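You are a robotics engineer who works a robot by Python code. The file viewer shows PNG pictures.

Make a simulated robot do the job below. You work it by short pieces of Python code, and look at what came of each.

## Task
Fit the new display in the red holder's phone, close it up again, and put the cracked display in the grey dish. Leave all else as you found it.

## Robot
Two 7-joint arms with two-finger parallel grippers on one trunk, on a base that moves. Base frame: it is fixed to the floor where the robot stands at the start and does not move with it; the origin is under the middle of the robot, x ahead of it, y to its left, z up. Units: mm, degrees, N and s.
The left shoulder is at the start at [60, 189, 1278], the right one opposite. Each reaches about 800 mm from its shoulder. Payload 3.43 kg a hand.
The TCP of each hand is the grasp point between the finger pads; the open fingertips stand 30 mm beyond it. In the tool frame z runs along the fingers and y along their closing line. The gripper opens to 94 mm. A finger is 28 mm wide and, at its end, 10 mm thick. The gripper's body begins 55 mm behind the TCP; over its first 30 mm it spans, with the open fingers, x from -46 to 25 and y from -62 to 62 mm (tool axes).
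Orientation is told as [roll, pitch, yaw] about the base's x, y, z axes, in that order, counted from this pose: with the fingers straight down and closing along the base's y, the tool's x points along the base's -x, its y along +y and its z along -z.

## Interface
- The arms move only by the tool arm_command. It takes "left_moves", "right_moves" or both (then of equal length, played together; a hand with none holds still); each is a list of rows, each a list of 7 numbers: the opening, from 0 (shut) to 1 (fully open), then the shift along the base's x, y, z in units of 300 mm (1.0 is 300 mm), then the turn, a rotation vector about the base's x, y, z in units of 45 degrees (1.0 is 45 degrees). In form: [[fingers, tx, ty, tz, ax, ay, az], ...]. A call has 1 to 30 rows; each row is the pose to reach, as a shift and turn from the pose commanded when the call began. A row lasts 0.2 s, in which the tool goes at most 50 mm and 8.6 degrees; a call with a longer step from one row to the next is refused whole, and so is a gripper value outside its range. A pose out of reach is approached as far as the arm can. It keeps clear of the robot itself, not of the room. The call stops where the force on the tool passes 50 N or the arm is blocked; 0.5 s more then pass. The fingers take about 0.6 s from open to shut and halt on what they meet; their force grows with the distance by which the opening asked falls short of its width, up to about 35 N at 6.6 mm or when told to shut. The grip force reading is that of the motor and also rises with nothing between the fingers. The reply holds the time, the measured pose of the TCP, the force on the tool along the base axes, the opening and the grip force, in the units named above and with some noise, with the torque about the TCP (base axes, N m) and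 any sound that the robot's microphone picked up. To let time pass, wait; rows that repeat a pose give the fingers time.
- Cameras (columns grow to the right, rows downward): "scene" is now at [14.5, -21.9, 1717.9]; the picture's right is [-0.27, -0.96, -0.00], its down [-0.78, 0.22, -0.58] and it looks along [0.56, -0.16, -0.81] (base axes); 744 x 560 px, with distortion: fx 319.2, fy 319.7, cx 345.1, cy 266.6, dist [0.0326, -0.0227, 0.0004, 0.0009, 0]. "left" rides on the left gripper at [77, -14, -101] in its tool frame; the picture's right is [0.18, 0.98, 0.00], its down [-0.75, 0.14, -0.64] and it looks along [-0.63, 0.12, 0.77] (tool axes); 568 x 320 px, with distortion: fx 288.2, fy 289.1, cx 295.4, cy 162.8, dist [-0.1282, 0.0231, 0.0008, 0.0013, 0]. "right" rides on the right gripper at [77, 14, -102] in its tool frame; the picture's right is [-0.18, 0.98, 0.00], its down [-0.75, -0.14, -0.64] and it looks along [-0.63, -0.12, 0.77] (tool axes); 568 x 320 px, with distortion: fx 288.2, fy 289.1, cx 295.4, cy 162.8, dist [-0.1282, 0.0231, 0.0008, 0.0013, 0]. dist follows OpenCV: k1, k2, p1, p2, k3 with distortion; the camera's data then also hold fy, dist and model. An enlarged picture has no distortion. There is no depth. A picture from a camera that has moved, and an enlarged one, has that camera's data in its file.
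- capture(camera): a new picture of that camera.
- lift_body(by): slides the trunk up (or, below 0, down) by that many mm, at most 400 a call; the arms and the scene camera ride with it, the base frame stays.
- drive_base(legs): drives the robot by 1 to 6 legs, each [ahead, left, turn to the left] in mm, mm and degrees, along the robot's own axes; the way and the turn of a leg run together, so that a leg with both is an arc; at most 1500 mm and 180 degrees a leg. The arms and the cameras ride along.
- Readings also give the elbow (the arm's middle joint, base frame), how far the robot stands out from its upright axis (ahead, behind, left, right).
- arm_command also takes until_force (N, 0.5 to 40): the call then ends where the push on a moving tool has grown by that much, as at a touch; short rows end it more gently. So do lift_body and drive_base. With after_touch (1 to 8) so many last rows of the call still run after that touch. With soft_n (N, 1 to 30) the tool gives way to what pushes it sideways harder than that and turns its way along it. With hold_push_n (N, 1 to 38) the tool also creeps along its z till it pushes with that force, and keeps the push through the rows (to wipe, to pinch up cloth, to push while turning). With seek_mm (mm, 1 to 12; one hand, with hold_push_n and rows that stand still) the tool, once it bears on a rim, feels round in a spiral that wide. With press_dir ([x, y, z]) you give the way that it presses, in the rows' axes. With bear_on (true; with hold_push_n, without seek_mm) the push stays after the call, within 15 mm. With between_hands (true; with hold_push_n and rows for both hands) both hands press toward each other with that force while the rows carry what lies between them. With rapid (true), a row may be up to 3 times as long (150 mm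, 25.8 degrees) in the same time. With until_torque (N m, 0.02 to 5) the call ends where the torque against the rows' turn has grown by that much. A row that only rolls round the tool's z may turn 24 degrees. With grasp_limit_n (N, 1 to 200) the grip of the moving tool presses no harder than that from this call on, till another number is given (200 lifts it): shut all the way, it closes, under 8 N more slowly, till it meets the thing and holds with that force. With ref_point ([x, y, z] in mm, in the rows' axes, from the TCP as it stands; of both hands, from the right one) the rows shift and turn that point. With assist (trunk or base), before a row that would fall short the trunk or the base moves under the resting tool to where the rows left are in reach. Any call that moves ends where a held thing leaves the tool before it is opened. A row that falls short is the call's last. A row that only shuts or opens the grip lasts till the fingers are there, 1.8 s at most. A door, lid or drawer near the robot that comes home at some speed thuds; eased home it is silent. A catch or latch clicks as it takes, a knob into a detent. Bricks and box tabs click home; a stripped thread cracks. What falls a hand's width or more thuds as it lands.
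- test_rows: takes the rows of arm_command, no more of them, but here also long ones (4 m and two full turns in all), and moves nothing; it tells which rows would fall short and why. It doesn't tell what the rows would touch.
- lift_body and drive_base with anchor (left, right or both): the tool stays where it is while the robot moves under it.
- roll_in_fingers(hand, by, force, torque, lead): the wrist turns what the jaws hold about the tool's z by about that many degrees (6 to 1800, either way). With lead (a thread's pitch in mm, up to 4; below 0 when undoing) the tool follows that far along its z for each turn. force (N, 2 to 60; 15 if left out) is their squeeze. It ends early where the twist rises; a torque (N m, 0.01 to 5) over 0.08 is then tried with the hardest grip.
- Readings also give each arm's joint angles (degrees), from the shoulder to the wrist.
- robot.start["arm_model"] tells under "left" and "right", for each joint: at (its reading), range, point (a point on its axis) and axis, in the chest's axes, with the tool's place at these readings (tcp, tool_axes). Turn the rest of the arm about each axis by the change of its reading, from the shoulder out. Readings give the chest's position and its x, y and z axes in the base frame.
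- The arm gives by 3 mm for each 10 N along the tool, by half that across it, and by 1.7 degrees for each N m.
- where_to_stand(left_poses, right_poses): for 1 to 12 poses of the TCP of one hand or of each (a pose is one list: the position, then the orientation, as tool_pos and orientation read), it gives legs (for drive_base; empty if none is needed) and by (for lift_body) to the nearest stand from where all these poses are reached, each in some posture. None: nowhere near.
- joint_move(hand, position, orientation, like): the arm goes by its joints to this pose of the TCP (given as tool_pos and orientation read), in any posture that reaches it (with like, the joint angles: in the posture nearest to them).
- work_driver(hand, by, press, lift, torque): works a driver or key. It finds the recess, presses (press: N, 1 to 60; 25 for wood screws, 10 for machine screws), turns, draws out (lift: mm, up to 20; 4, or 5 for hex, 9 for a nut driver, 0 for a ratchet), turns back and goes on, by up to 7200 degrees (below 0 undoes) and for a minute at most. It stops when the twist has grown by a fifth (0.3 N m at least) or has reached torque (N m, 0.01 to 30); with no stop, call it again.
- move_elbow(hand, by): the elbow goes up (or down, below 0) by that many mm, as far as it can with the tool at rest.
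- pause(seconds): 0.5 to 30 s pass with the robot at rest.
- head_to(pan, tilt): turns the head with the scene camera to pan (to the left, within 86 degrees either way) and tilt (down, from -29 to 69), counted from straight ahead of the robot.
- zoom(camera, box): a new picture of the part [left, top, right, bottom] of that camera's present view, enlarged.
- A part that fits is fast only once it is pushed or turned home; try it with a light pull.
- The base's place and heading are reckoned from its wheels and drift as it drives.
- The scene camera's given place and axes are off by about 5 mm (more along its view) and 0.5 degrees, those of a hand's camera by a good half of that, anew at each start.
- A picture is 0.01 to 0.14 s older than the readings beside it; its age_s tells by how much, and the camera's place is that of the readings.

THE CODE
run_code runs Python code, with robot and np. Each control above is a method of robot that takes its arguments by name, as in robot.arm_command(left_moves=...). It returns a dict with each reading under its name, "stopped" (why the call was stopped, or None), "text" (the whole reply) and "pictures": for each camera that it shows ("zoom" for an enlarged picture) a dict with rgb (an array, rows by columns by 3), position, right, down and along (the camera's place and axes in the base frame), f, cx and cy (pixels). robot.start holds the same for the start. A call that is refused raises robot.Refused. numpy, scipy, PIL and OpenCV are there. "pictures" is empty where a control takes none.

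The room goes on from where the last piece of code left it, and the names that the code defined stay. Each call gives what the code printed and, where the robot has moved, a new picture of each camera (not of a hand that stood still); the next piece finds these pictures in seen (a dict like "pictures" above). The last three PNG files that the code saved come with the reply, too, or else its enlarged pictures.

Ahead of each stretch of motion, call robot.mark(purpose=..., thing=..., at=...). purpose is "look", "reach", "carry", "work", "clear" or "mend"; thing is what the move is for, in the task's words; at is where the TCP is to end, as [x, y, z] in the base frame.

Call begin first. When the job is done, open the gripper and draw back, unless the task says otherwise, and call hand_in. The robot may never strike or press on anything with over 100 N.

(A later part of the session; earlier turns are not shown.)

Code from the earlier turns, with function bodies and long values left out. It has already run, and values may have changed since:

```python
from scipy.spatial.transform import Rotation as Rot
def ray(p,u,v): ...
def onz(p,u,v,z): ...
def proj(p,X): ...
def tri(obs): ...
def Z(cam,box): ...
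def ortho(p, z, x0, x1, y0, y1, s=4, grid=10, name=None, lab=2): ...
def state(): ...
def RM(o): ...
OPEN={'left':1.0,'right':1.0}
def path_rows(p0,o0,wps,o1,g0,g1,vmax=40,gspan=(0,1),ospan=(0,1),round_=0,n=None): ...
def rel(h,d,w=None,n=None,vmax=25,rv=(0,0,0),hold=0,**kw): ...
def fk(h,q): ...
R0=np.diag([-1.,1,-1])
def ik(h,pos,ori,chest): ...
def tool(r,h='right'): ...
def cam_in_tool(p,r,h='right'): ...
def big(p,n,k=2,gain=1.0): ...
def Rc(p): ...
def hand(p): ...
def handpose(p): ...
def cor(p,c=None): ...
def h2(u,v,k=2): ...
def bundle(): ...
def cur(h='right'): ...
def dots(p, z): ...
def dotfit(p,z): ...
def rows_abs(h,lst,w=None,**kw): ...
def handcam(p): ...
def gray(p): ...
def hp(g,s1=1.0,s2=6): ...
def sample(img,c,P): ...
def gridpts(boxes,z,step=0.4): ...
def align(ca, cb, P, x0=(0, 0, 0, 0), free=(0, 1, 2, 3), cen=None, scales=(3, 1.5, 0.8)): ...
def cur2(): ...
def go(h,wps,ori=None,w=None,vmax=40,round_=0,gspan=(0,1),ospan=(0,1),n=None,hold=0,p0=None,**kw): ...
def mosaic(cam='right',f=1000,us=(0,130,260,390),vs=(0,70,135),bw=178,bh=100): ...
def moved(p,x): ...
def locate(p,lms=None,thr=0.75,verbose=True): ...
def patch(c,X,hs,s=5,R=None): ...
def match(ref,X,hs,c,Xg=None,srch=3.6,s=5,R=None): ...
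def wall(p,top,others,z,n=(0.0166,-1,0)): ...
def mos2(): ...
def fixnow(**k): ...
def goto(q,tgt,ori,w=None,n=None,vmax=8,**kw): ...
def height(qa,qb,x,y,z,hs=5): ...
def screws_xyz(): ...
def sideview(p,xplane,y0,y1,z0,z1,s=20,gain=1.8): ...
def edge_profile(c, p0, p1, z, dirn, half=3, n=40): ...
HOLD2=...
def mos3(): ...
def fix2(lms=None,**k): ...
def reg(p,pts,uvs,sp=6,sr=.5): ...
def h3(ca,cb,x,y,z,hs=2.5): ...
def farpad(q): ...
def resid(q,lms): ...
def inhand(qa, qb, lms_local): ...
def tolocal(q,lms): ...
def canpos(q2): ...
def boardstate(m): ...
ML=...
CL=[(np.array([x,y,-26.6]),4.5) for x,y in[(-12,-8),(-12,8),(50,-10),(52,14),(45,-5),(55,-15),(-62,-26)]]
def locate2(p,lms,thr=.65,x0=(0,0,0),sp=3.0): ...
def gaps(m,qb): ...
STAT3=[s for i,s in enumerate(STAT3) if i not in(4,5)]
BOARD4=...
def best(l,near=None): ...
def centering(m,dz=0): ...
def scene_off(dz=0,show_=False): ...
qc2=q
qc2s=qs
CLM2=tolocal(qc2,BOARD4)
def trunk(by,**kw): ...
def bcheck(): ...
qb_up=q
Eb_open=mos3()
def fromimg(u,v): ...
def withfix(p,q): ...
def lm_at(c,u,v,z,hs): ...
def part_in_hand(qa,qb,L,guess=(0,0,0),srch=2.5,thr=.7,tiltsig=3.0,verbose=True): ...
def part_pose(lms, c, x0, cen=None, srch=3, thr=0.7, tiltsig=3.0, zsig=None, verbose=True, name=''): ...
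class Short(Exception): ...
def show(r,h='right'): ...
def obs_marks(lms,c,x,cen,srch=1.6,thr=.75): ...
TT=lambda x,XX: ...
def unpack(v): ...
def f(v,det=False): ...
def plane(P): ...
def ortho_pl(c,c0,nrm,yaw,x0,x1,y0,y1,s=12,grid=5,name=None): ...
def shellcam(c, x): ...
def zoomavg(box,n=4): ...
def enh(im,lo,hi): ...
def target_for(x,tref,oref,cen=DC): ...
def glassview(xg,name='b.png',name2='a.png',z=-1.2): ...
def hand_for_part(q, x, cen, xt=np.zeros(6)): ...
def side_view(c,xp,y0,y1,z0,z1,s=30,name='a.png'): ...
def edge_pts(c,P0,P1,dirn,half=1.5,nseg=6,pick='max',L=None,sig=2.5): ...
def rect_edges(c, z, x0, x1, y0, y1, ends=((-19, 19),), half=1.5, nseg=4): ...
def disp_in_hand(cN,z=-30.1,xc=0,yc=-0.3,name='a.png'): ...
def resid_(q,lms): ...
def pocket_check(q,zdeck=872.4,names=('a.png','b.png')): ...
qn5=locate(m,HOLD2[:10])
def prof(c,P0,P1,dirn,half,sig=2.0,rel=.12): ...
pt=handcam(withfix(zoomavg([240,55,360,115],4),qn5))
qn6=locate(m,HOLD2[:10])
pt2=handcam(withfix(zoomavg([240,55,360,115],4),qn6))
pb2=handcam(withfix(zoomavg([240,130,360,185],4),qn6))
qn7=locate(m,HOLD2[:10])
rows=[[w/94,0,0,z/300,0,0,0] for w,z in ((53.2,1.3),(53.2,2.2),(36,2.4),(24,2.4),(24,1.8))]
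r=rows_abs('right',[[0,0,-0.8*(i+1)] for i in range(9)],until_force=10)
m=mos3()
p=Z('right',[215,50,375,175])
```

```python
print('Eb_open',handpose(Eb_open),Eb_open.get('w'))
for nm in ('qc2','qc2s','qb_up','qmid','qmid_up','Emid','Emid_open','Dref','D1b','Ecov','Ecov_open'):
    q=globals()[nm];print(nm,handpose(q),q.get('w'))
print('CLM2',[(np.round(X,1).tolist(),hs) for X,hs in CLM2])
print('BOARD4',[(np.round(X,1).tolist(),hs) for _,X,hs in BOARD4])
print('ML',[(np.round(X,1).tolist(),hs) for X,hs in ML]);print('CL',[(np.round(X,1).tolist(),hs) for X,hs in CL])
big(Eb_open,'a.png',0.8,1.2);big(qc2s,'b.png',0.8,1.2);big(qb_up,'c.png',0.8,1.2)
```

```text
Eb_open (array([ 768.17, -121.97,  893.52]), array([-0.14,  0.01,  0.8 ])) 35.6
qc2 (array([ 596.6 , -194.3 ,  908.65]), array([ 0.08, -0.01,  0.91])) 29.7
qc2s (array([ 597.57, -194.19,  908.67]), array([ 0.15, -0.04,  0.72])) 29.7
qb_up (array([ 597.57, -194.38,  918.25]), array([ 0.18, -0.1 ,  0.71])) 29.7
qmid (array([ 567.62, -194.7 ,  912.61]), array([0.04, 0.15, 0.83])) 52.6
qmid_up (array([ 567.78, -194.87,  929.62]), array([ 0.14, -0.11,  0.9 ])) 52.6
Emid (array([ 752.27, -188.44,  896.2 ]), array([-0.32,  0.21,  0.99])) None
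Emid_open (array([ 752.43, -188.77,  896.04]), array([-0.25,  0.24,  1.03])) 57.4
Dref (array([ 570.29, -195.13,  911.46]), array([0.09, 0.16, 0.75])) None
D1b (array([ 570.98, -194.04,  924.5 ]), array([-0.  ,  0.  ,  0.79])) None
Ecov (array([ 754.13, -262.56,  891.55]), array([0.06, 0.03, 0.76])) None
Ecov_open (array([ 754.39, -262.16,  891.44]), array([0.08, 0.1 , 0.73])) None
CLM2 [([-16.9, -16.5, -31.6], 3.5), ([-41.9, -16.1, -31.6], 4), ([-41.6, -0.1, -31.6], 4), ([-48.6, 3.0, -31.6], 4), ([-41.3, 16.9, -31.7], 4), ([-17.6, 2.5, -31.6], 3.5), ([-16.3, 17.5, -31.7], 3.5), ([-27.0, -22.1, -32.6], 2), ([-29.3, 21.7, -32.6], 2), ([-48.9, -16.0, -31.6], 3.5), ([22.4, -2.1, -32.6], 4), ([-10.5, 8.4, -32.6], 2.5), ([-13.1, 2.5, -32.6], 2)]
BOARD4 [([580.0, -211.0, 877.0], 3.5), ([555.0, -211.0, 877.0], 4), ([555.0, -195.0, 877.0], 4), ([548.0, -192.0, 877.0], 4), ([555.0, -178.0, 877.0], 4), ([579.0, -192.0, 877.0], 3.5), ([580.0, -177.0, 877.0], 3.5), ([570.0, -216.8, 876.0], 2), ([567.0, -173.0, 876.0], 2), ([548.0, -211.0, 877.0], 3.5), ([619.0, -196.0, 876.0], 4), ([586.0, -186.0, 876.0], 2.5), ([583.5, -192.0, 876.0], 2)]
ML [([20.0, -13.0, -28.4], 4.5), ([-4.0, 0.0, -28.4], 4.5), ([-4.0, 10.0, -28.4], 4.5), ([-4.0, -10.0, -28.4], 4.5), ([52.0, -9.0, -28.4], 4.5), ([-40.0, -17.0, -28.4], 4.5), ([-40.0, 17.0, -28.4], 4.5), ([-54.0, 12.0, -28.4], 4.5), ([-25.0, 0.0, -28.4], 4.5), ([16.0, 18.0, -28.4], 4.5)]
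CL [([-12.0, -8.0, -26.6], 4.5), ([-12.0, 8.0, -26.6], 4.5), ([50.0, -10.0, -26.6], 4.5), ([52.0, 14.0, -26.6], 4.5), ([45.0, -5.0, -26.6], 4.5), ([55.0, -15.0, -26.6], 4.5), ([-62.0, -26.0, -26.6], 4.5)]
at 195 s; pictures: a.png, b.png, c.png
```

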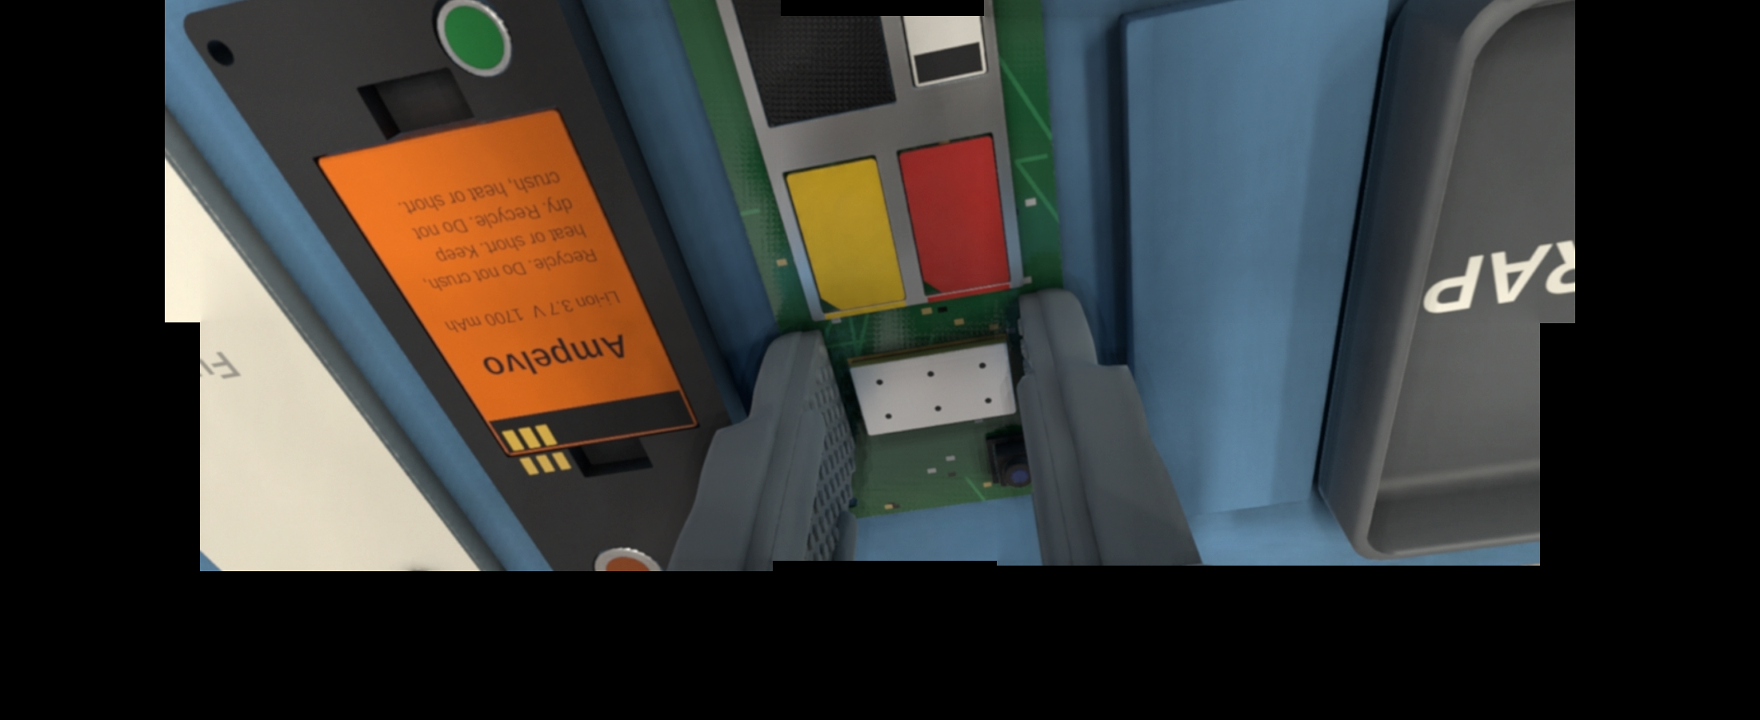

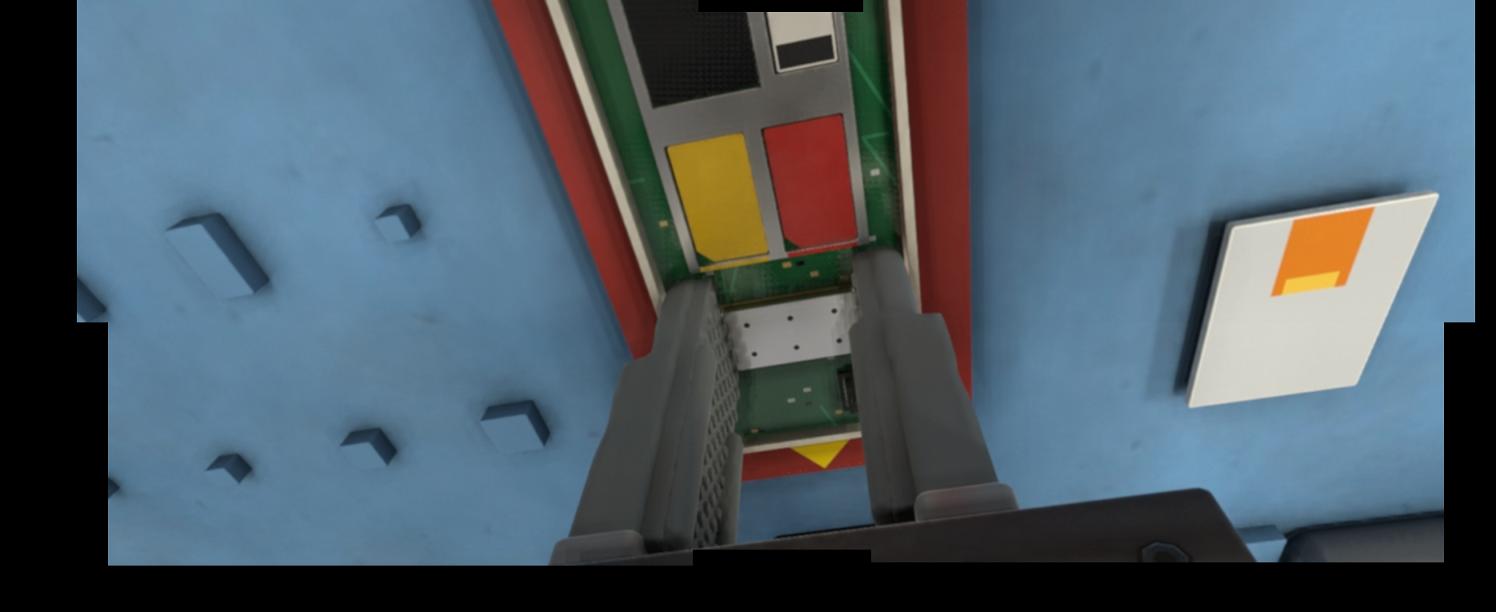

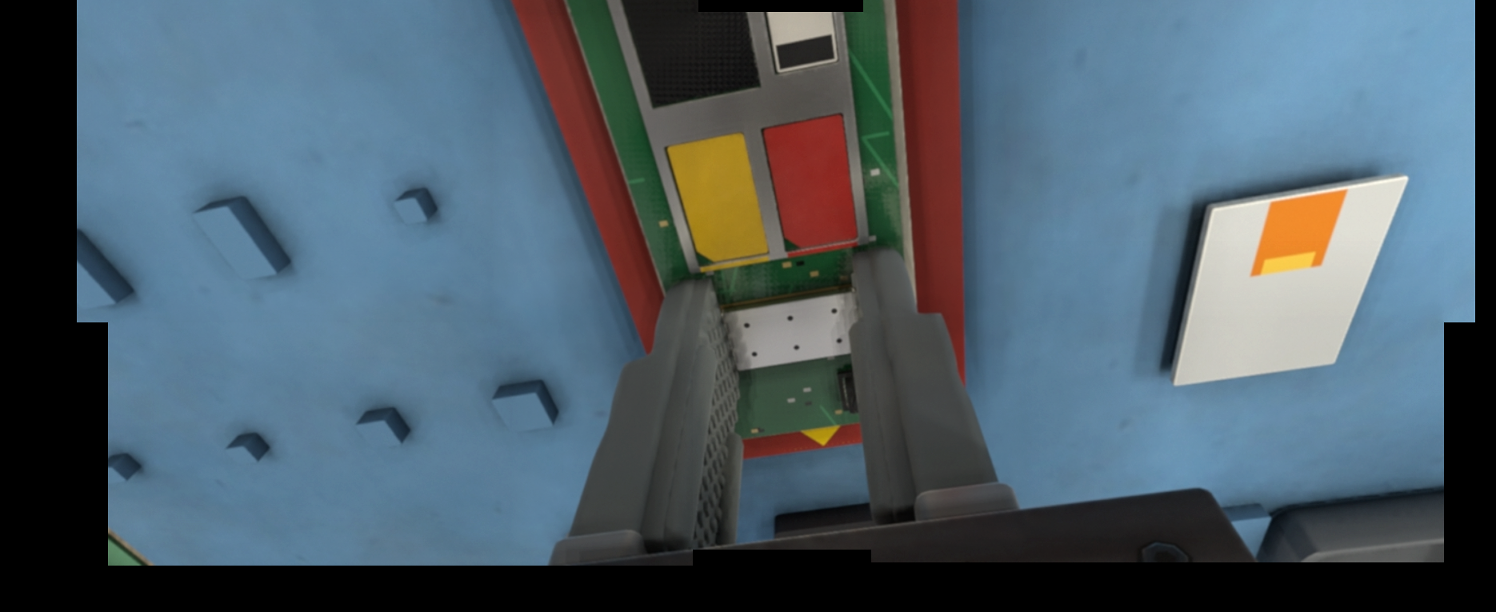

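```python
robot.mark(purpose='reach',thing="phone's green board",at=[768.1,-122.2,893.6])
p0,o0=cur2();g=OPEN['right']
rows=path_rows(p0,o0,[[p0[0],p0[1],922],[745,-132,920],[768.1,-122.2,903]],[0,0,0.8],g,36/94,30,(0.3,0.8),(0.2,0.97),8,24)
tr=robot.test_rows(right_moves=rows)['text'];print(tr)
print(np.round(np.array(rows)[:,1:4]*300+p0,0).tolist(),np.round(np.array(rows)[:,6]*45,1))
rows2=rows+[[rows[-1][0],rows[-1][1],rows[-1][2],rows[-1][3]-10/300,*rows[-1][4:]]];print(robot.test_rows(right_moves=rows2)['text'])
```

```text
every row is in reach
[[592.0, -194.0, 909.0], [592.0, -194.0, 911.0], [592.0, -194.0, 916.0], [595.0, -193.0, 921.0], [602.0, -191.0, 922.0], [610.0, -187.0, 922.0], [619.0, -183.0, 922.0], [630.0, -179.0, 922.0], [641.0, -175.0, 921.0], [653.0, -170.0, 921.0], [665.0, -165.0, 921.0], [677.0, -160.0, 921.0], [690.0, -155.0, 921.0], [702.0, -150.0, 921.0], [714.0, -145.0, 920.0], [725.0, -140.0, 920.0], [735.0, -136.0, 920.0], [745.0, -132.0, 919.0], [752.0, -129.0, 915.0], [758.0, -127.0, 911.0], [762.0, -125.0, 907.0], [765.0, -123.0, 905.0], [767.0, -122.0, 903.0], [768.0, -122.0, 903.0]] [ -0.   -0.   -0.   -0.   -0.   -0.   -0.   -5.8 -12.7 -19.9 -27.4 -35.  -42.7 -50.2 -57.4 -64.3 -70.6 -76.4 -81.4 -85.6 -89.  -90.  -90.  -90. ]
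every row is in reach
at 195 s; pictures: scene
```

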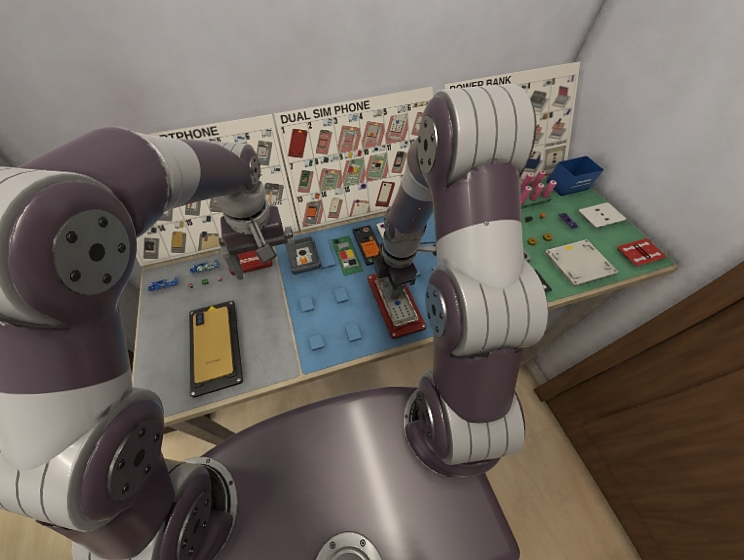

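```python
r=robot.arm_command(right_moves=rows);OPEN['right']=36/94;show(r)
cE=cor(Eb_open);tE,RhE=hand(Eb_open)
toW=lambda q,X:hand(q)[0]+hand(q)[1]@R0.T@np.array(X,float)
EB=[(cE,toW(Eb_open,X),hs) for X,hs in CLM2]
m=mos3();qe=locate2(m,EB);print('err',handpose(qe)[0]-handpose(Eb_open)[0],handpose(qe)[1]-handpose(Eb_open)[1])
print('Eb_open vs qc2:');inhand(qc2,Eb_open,CLM2)
big(qe,'a.png',0.8,1.2)
p=Z('scene',[365,265,435,340]); big(p,'b.png',1.5,1.2)
```

```text
t 200.3 stop None pos [768.5, -122.4, 903.0] ori [0.1, 0.4, 0.7] F [0.0, -0.8, 0.2] T [0.01, -0.04, 0.0] w 36.0 gf 0.1
   j [-3.0, 53.2, -1.2, 82.1, 0.1, 46.1, 2.4]
fix [ 768.64 -120.48  902.33] [0.05 0.22 0.6 ] corr [ 0.18  1.37  0.24  0.01  0.   -0.07] marks [0, 1, 2, 3, 4, 5, 6, 7, 8, 9, 10, 11, 12] rms mm 0.02
err [0.47 1.5  8.81] [ 0.18  0.21 -0.2 ]
Eb_open vs qc2:
in hand: shift [ 0.1   0.18 -0.22] turn [-0.17  0.1   0.  ] n 13 rms 0.05
at 200 s; pictures: scene, right, a.png, b.png
```

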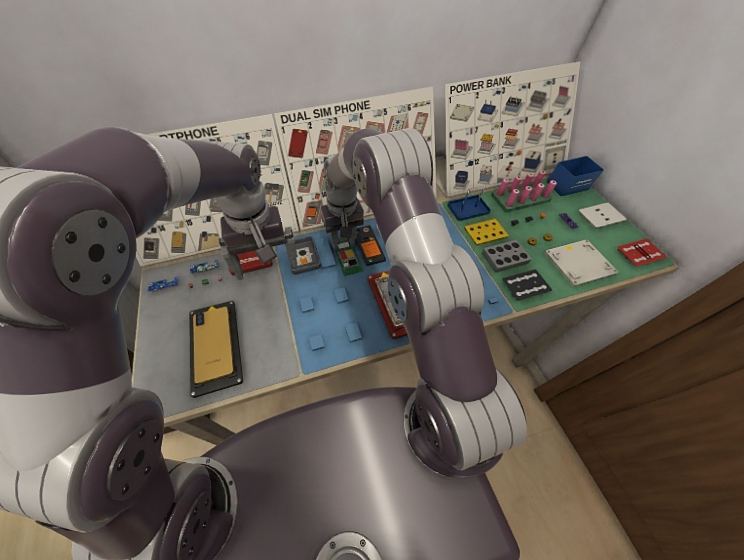

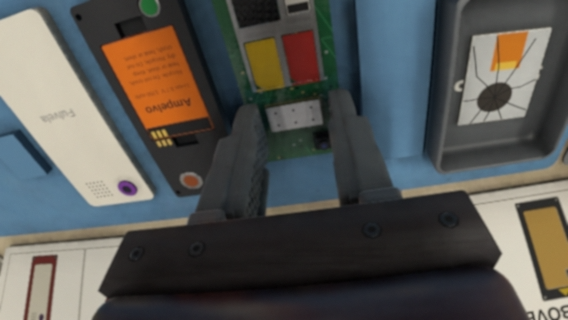

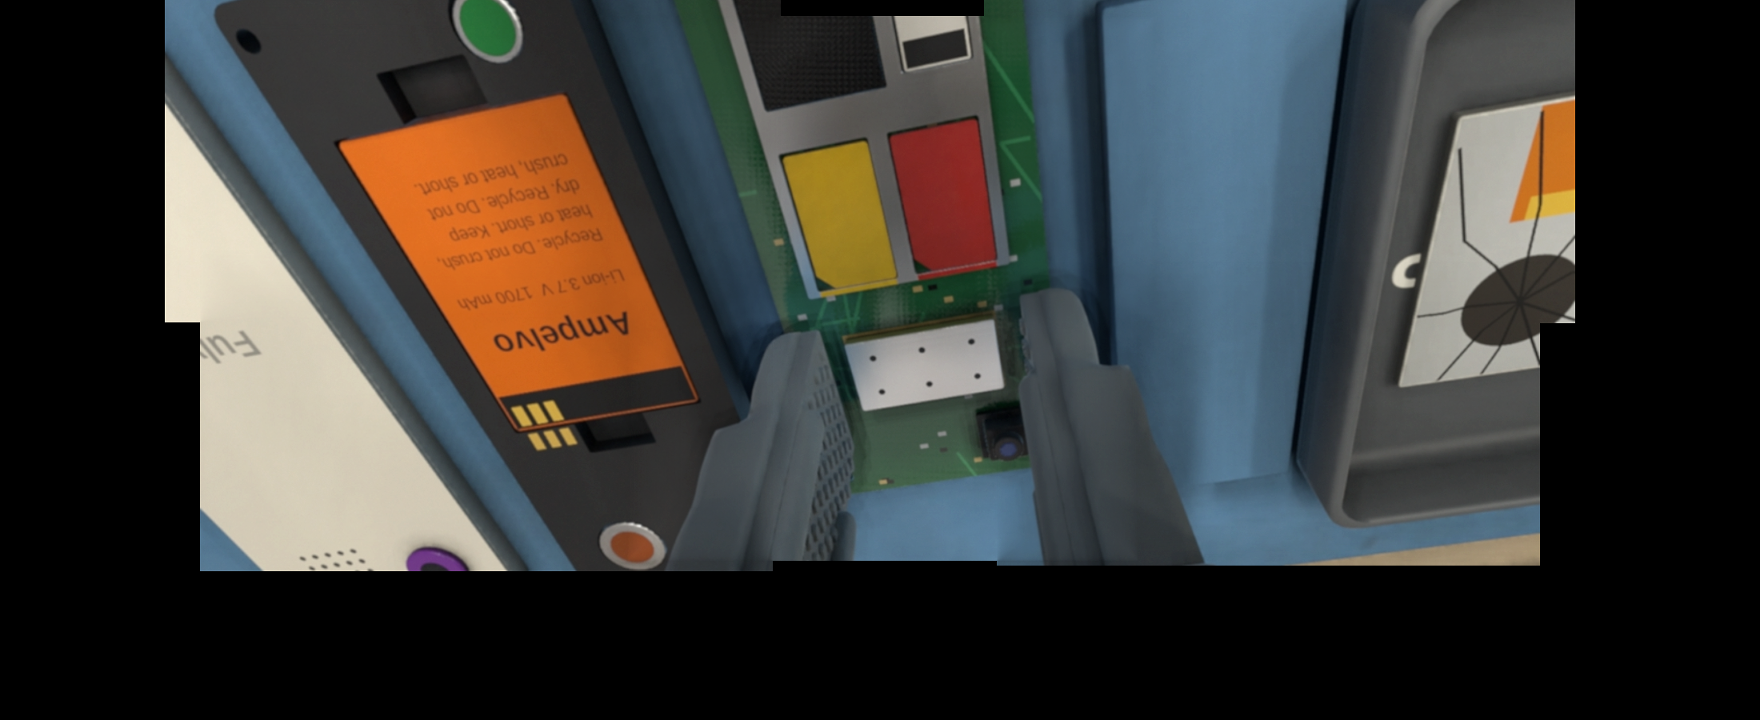

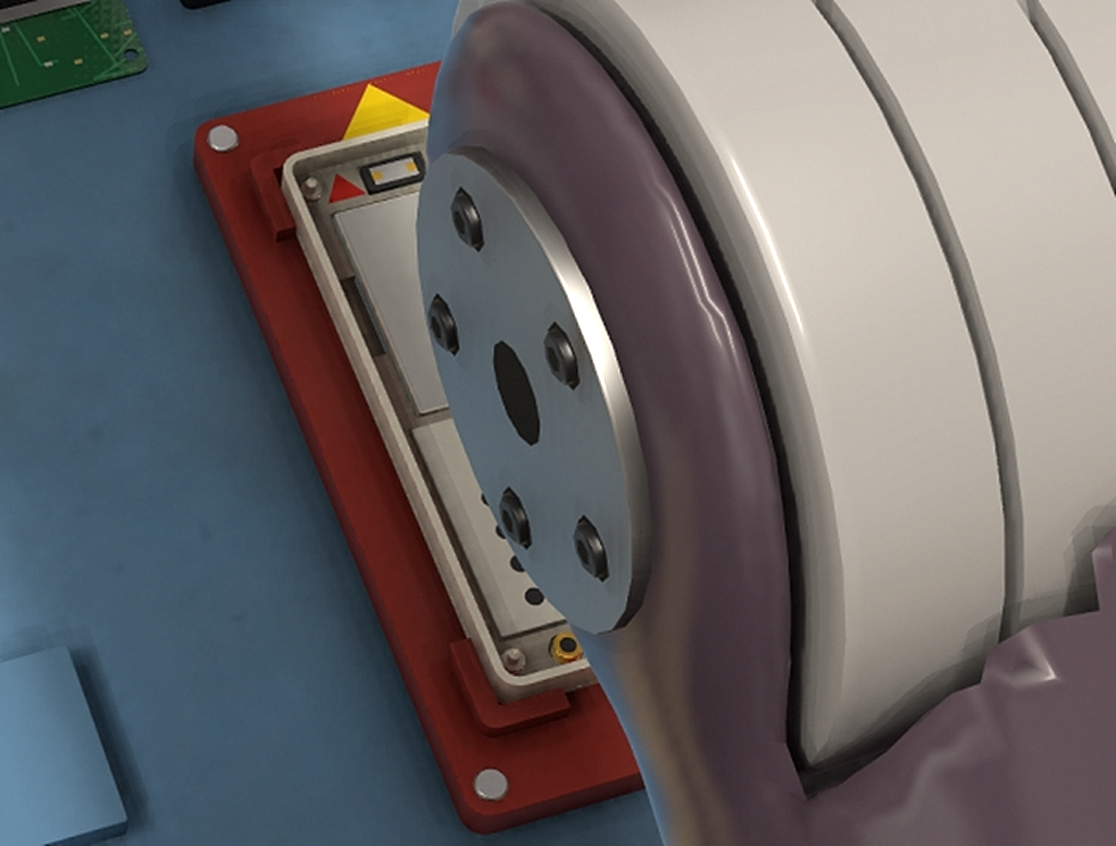

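```python
tB=handpose(Eb_open)[0]+[0.1,0.18,-0.22];oB=np.array([-0.25,0.1,0.8])
r=goto(qe,tB,oB,n=5,until_force=3)
m=mos3();qe2=locate2(m,EB);print('err',handpose(qe2)[0]-tB,handpose(qe2)[1]-oB);inhand(qc2,m,CLM2)
```

```text
t 201.5 stop None pos [766.3, -124.5, 891.9] ori [0.0, 0.1, 0.7] F [0.3, -0.6, 1.1] T [0.01, -0.01, 0.0] w 35.9 gf 0.0
   j [-2.9, 53.6, -0.5, 82.4, -0.1, 44.3, 2.5]
  cam-pose [ 768.68 -122.03  893.47] [ 0.   -0.05  0.79]
fix [ 767.97 -121.62  893.53] [ 0.01 -0.07  0.65] corr [-0.72  0.4   0.05  0.   -0.01 -0.14] marks [0, 1, 2, 3, 4, 5, 6, 7, 8, 9, 10, 11, 12] rms mm 0.04
err [-0.31  0.17  0.23] [ 0.26 -0.17 -0.15]
in hand: shift [ 0.27 -0.23 -0.24] turn [-0.26  0.16  0.19] n 13 rms 0.07
at 202 s; pictures: scene, right, 1212_zoom.png, 1213_zoom.png, 1214_zoom.png
```

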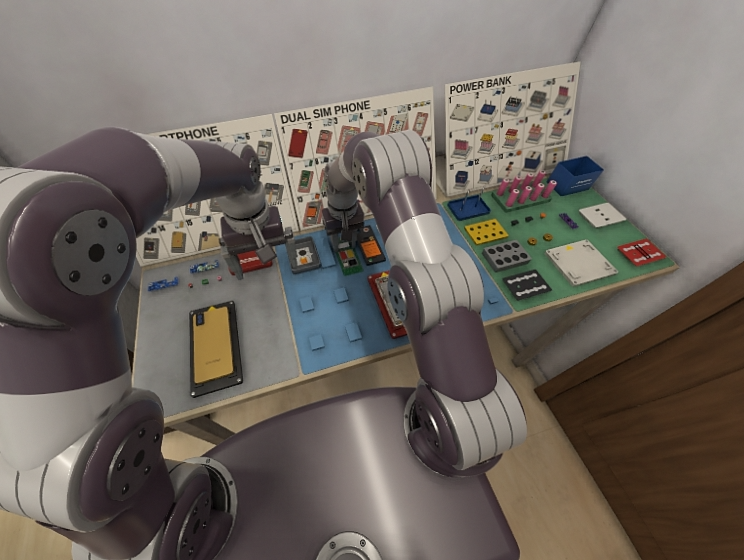

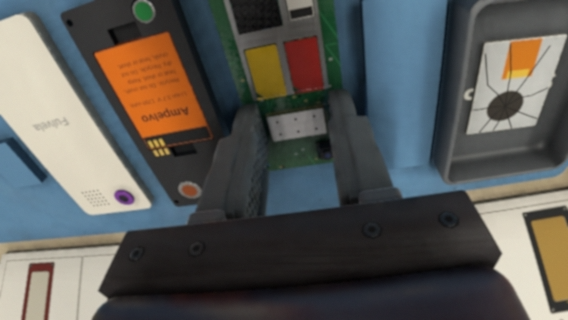

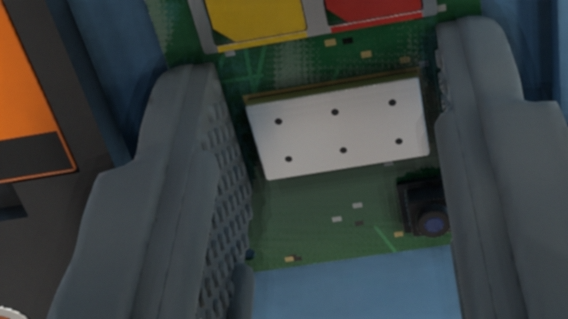

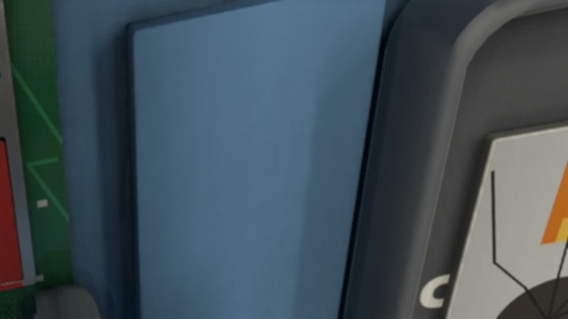

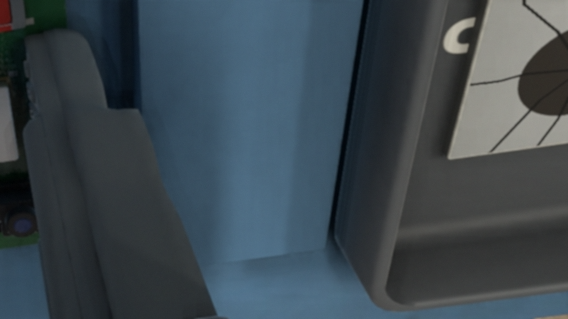

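```python
d=[0.25,-0.15,-0.2,-0.15,0.1,0.15]
rows=[[w/94,d[0]/300,d[1]/300,d[2]/300,d[3]/45,d[4]/45,d[5]/45] for w in (36,32,28,28,28)]
r=robot.arm_command(right_moves=rows);OPEN['right']=28/94;show(r)
qe3=mos3();inhand(qc2,qe3,CLM2)
robot.mark(purpose='carry',thing="phone's green board",at=[597.6,-194.2,908.7])
r=rows_abs('right',[[0,0,z] for z in (0.5,1.6,3.2,4.6,5.2)])
qe4=mos3();inhand(qc2,qe4,CLM2);big(qe4,'a.png',0.8,1.2)
```

```text
t 202.8 stop None pos [769.1, -123.0, 893.8] ori [-0.4, 0.0, 1.2] F [-1.4, 0.7, 3.3] T [0.01, 0.01, 0.03] w 29.4 gf 5.2
   j [-3.0, 54.0, -0.7, 81.9, -0.6, 44.8, 2.5]
in hand: shift [-0.58  0.   -0.44] turn [ 0.08  0.01 -0.17] n 13 rms 0.07
t 204.1 stop None pos [769.4, -122.9, 898.1] ori [-0.5, 0.0, 1.2] F [0.3, 0.5, -0.2] T [0.0, 0.02, 0.01] w 29.4 gf 5.6
   j [-3.1, 53.4, -0.8, 82.2, -0.7, 45.2, 2.5]
  cam-pose [ 768.21 -121.51  898.34] [-0.4   0.04  1.19]
in hand: shift [-0.59 -0.01 -0.43] turn [ 0.1   0.03 -0.2 ] n 13 rms 0.06
at 204 s; pictures: scene, right, a.png
```

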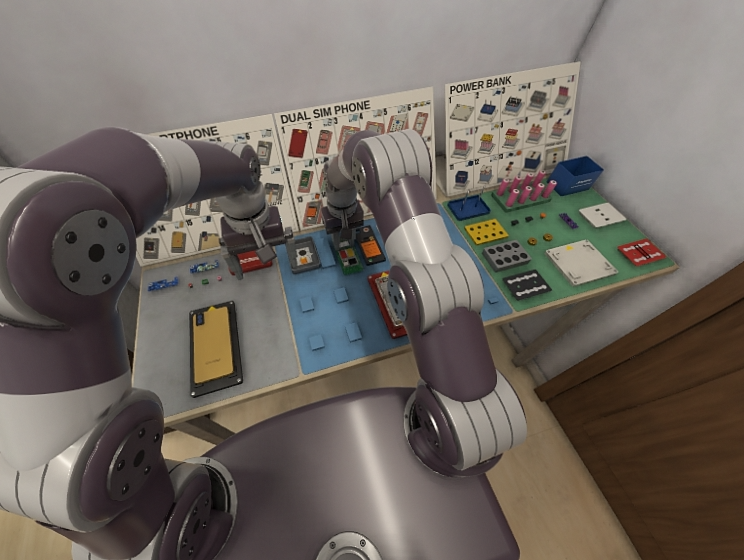

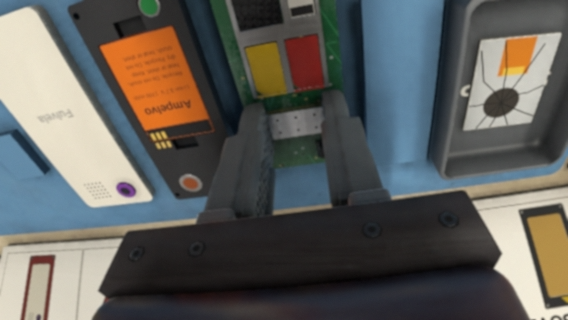

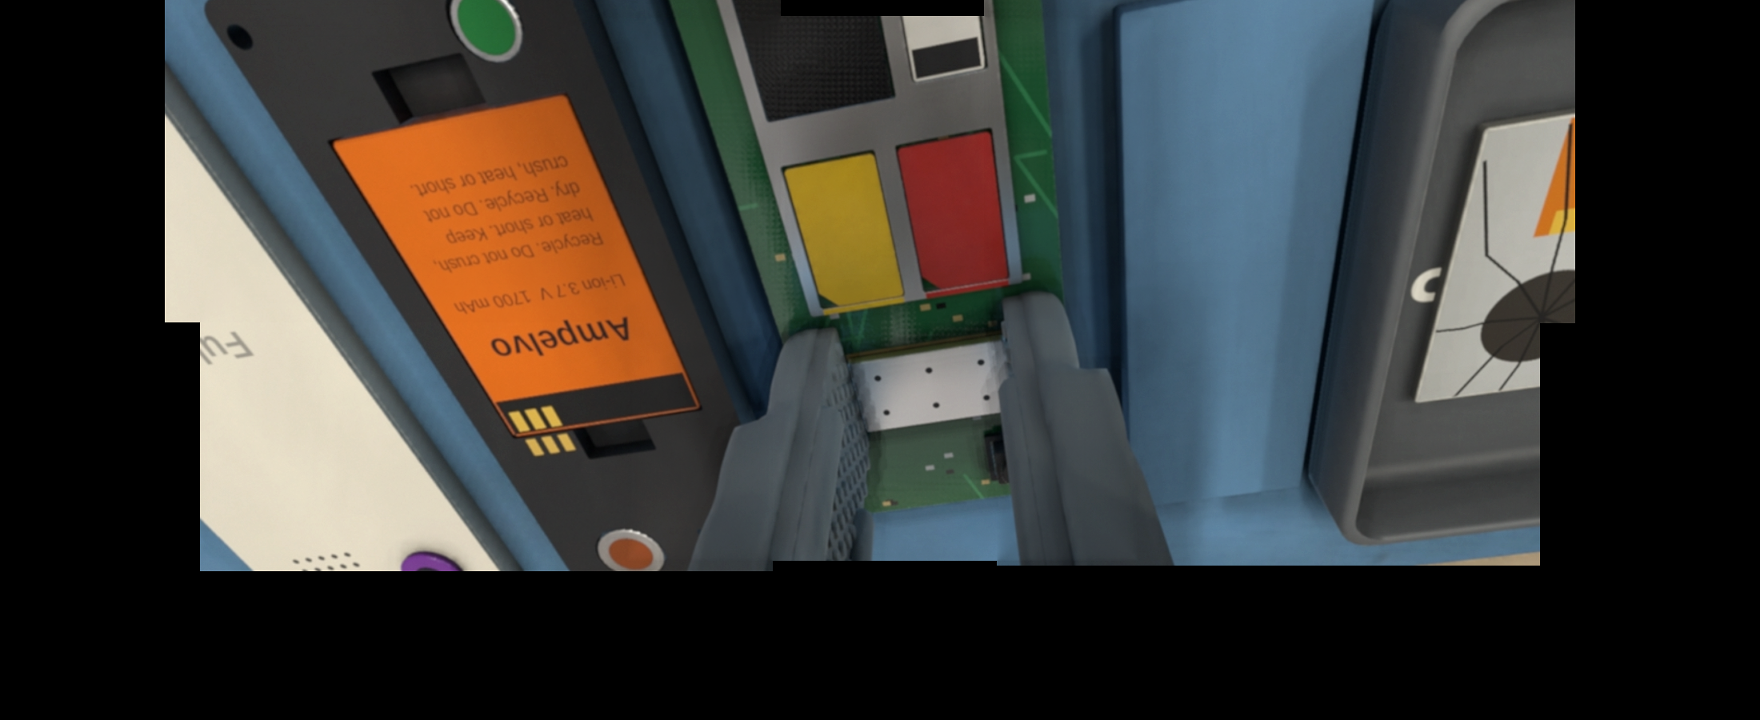

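```python
p0,o0=cur2();g=OPEN['right']
tT=np.array([598.16,-194.19,909.1]);oT=np.array([0.05,-0.07,0.92])
rows=path_rows(p0,o0,[[p0[0]-4,p0[1]-1,924],[606,-191,925],[tT[0]-0.7,tT[1],918]],oT+[0,0,0.15],g,g,30,(0,1),(0.1,0.9),14,22)
tr=robot.test_rows(right_moves=rows)['text'];print(tr);assert 'every row' in tr
print(np.round(np.array(rows)[:,1:4]*300+p0,0).tolist())
r=robot.arm_command(right_moves=rows);show(r)
m3=mos3();xb=inhand(qc2,m3,CLM2)
m=mos2()
cU=cor(qb_up)
ST4=STAT3[:4]+[(cU,np.array(onz(cU,822/0.8,437/0.8,868.7)),3.0)]
qf0=locate(m,ST4);_=locate(qb_up,ST4);big(qf0,'a.png',0.8,1.2)
p=Z('scene',[375,280,435,345]); big(p,'b.png',1.5,1.2)
```

```text
every row is in reach
[[769.0, -122.0, 899.0], [768.0, -122.0, 902.0], [767.0, -123.0, 907.0], [766.0, -123.0, 914.0], [761.0, -125.0, 921.0], [752.0, -129.0, 924.0], [742.0, -133.0, 924.0], [730.0, -138.0, 924.0], [717.0, -144.0, 924.0], [704.0, -149.0, 924.0], [691.0, -155.0, 924.0], [677.0, -161.0, 925.0], [664.0, -166.0, 925.0], [651.0, -172.0, 925.0], [640.0, -177.0, 925.0], [629.0, -181.0, 925.0], [619.0, -185.0, 925.0], [611.0, -189.0, 924.0], [605.0, -191.0, 923.0], [601.0, -193.0, 920.0], [598.0, -194.0, 919.0], [597.0, -194.0, 918.0]]
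t 209.0 stop None pos [596.2, -197.6, 916.9] ori [0.1, -0.2, 1.3] F [0.2, 0.5, -0.9] T [0.0, 0.01, -0.01] w 29.4 gf 5.9
   j [8.6, 24.2, 11.6, 121.6, 0.4, 22.3, -10.0]
in hand: shift [-0.68  0.01 -0.3 ] turn [ 0.29 -0.08 -0.22] n 13 rms 0.06
fix [ 597.72 -195.42  917.27] [ 0.16 -0.22  0.99] corr [ 0.57  0.31 -0.62  0.04 -0.05 -0.16] marks [0, 1, 2, 3, 4] rms mm 0.06
fix [ 597.59 -194.36  918.22] [ 0.17 -0.1   0.7 ] corr [ 0.02  0.01 -0.03 -0.01  0.   -0.01] marks [0, 1, 2, 3, 4] rms mm 0.04
at 209 s; pictures: scene, right, a.png, b.png
```

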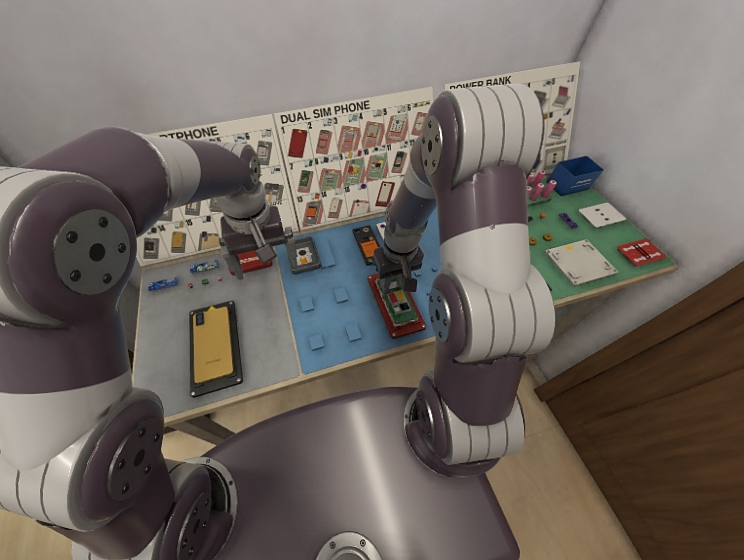

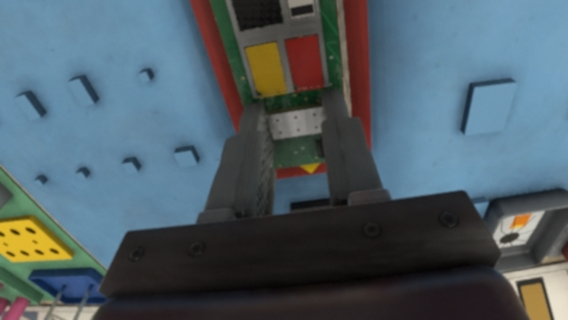

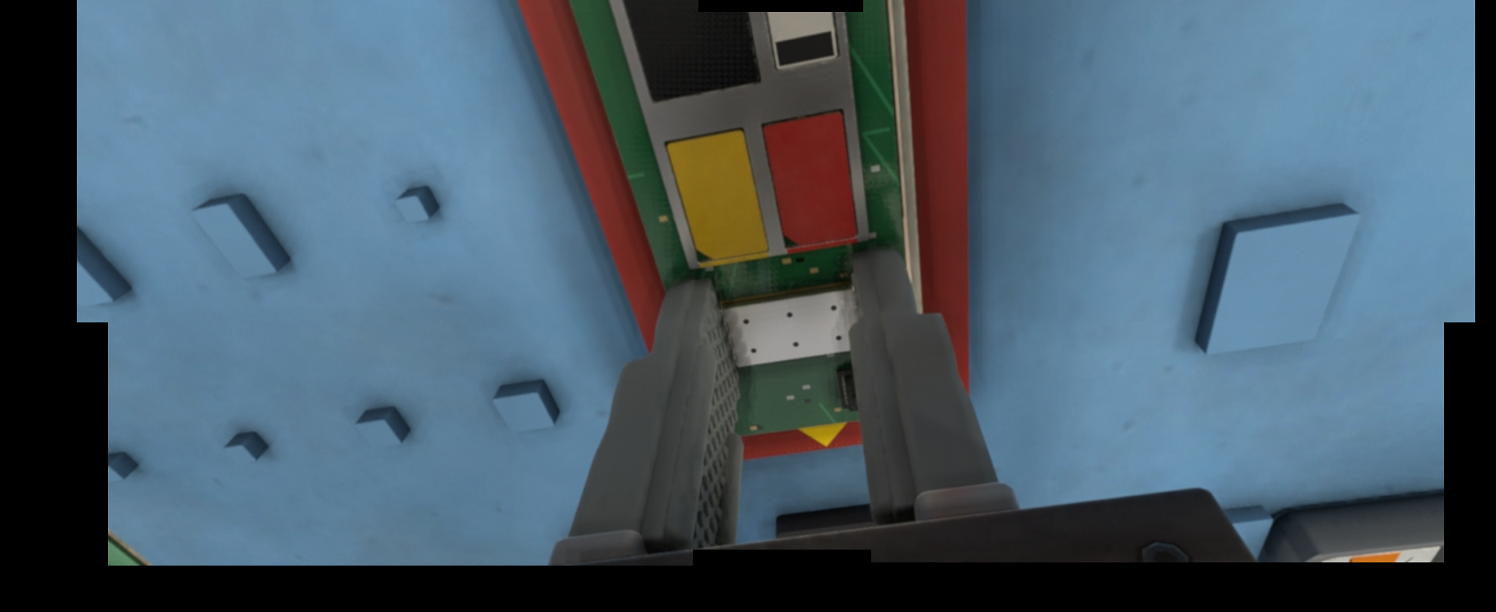

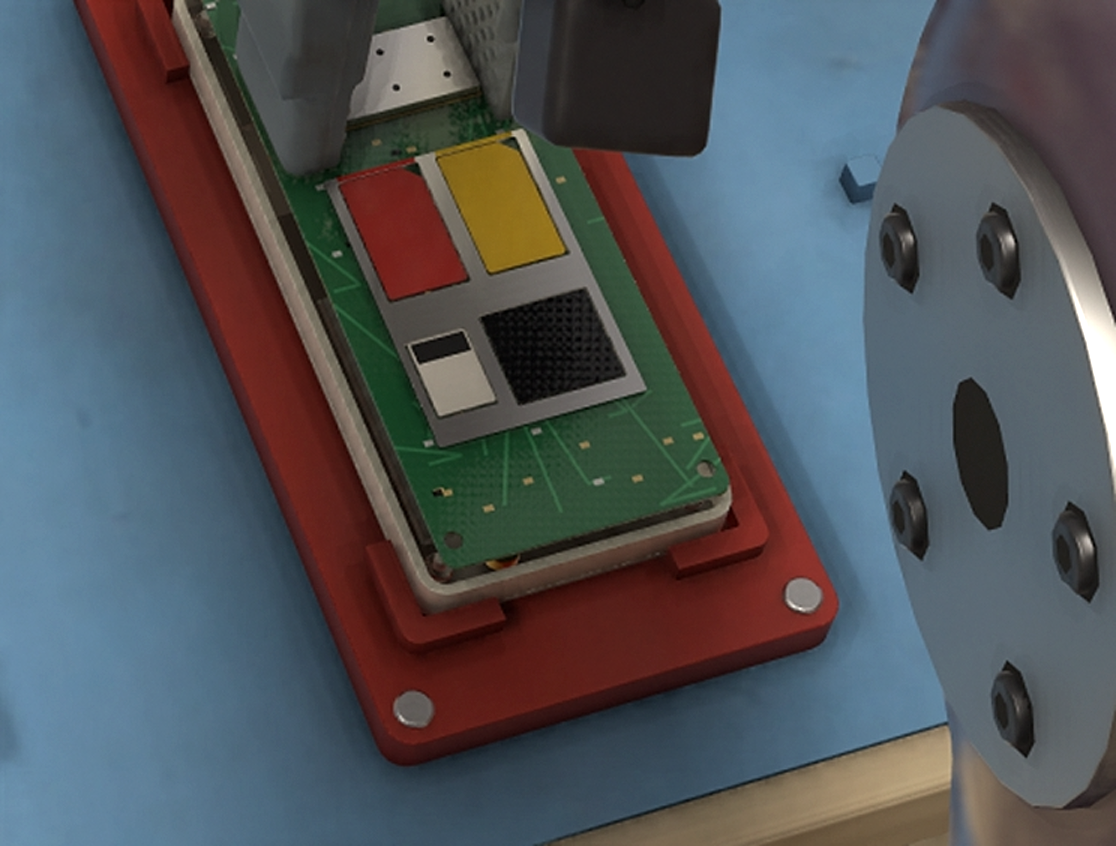

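```python
HOLES=np.array([[28.6,23.3,-33],[28.6,-23.7,-33],[-86,23.3,-33],[-86,-23.7,-33]],float)
def held_err(qnow,xin,qref,pts,cenz,dref=(0,0,0)):
    # world offset of the held part's points from where they were in the seat view
    t,o=handpose(qnow);t0,o0=handpose(qref);cen=np.array([0,0,cenz]);Ri=Rot.from_rotvec(xin[3:],degrees=True)
    P=RM(o).apply(Ri.apply(pts-cen)+cen+xin[:3])+t;P0=RM(o0).apply(pts)+t0+dref
    Rw=RM(o0)*(RM(o)*Ri).inv()        # turn that would square the part
    tt=P0.mean(0)-Rw.apply(P.mean(0)-t)
    return P-P0,tt,(Rw*RM(o)).as_euler('xyz',degrees=True)
def bstate():
    xi=inhand(qc2,mos3(),CLM2);q=locate(mos2(),ST4)
    e,tt,oo=held_err(q,xi,qc2s,HOLES,-31.9,(0.06,0,0));print('holes FL FR NL NR off:',e.round(2).tolist(),'\n hand to',tt,oo);return q,tt,oo,e
e,tt,oo=held_err(qf0,xb,qc2s,HOLES,-31.9,(0.06,0,0));print(e,tt,oo)
r=goto(qf0,tt+[0,0,5.8],oo,n=4)
qf1,tt,oo,e=bstate()
```

```text
[[-0.51 -1.19  8.55]
 [-0.47 -1.19  8.3 ]
 [-0.51 -1.28  8.04]
 [-0.47 -1.28  7.8 ]] [ 598.35 -194.03  908.97] [-0.14  0.04  0.94]
t 209.8 stop None pos [597.6, -193.8, 915.8] ori [-0.4, 0.0, 1.2] F [-0.2, 0.3, -0.1] T [-0.03, -0.01, 0.0] w 29.4 gf 5.8
   j [7.9, 24.5, 11.7, 121.4, -0.9, 22.3, -8.1]
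  cam-pose [ 598.61 -192.96  915.72] [-0.34  0.05  1.22]
in hand: shift [-0.67  0.   -0.33] turn [ 0.23 -0.05 -0.24] n 13 rms 0.05
fix [ 598.45 -193.18  915.75] [-0.29 -0.    1.01] corr [-0.17 -0.22  0.02  0.05 -0.05 -0.21] marks [0, 1, 2, 3, 4] rms mm 0.04
holes FL FR NL NR off: [[0.11, 0.77, 6.67], [0.15, 0.77, 6.84], [0.12, 0.68, 6.64], [0.16, 0.68, 6.82]] 
 hand to [ 598.32 -194.06  909.  ] [-0.07  0.01  0.96]
at 210 s; pictures: scene, 1260_zoom.png, 1261_zoom.png, 1262_zoom.png
```

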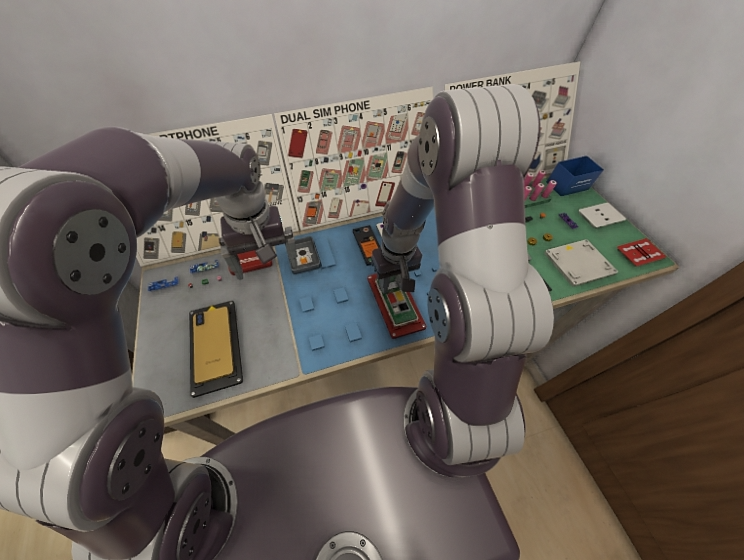

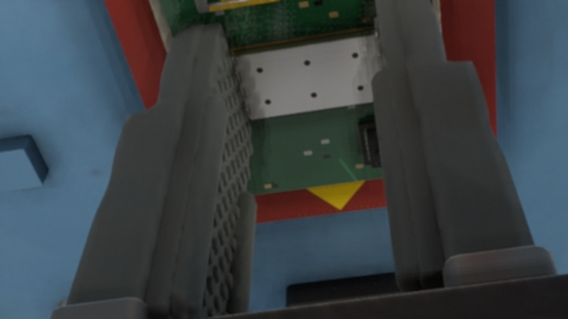

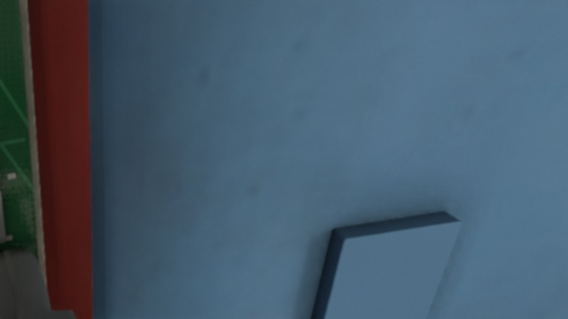

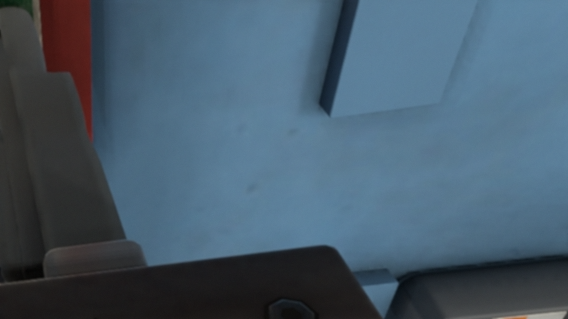

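```python
r=rows_abs('right',[[-0.06,-0.3,-0.8],[-0.12,-0.6,-1.7],[-0.12,-0.6,-1.9]])
qf2,tt,oo,e=bstate()
p=Z('scene',[385,305,425,345]); big(p,'b.png',1.5,1.2)
```

```text
t 210.6 stop None pos [597.5, -194.9, 914.3] ori [-0.4, 0.0, 1.2] F [0.2, -0.3, 0.0] T [-0.04, 0.03, 0.0] w 29.4 gf 5.6
   j [8.0, 24.8, 11.9, 121.3, -0.9, 21.9, -8.2]
  cam-pose [ 597.92 -192.51  913.78] [-0.28 -0.01  1.25]
in hand: shift [-0.69  0.   -0.28] turn [ 0.34 -0.03 -0.23] n 13 rms 0.05
fix [ 598.3  -193.73  913.25] [-0.26 -0.04  1.04] corr [ 0.38 -1.22 -0.54  0.02 -0.03 -0.21] marks [0, 1, 2, 3, 4] rms mm 0.04
holes FL FR NL NR off: [[-0.05, 0.26, 4.28], [0.02, 0.26, 4.34], [-0.05, 0.1, 4.21], [0.02, 0.1, 4.27]] 
 hand to [ 598.34 -193.99  908.95] [-0.19 -0.    0.96]
at 211 s; pictures: scene, b.png
```

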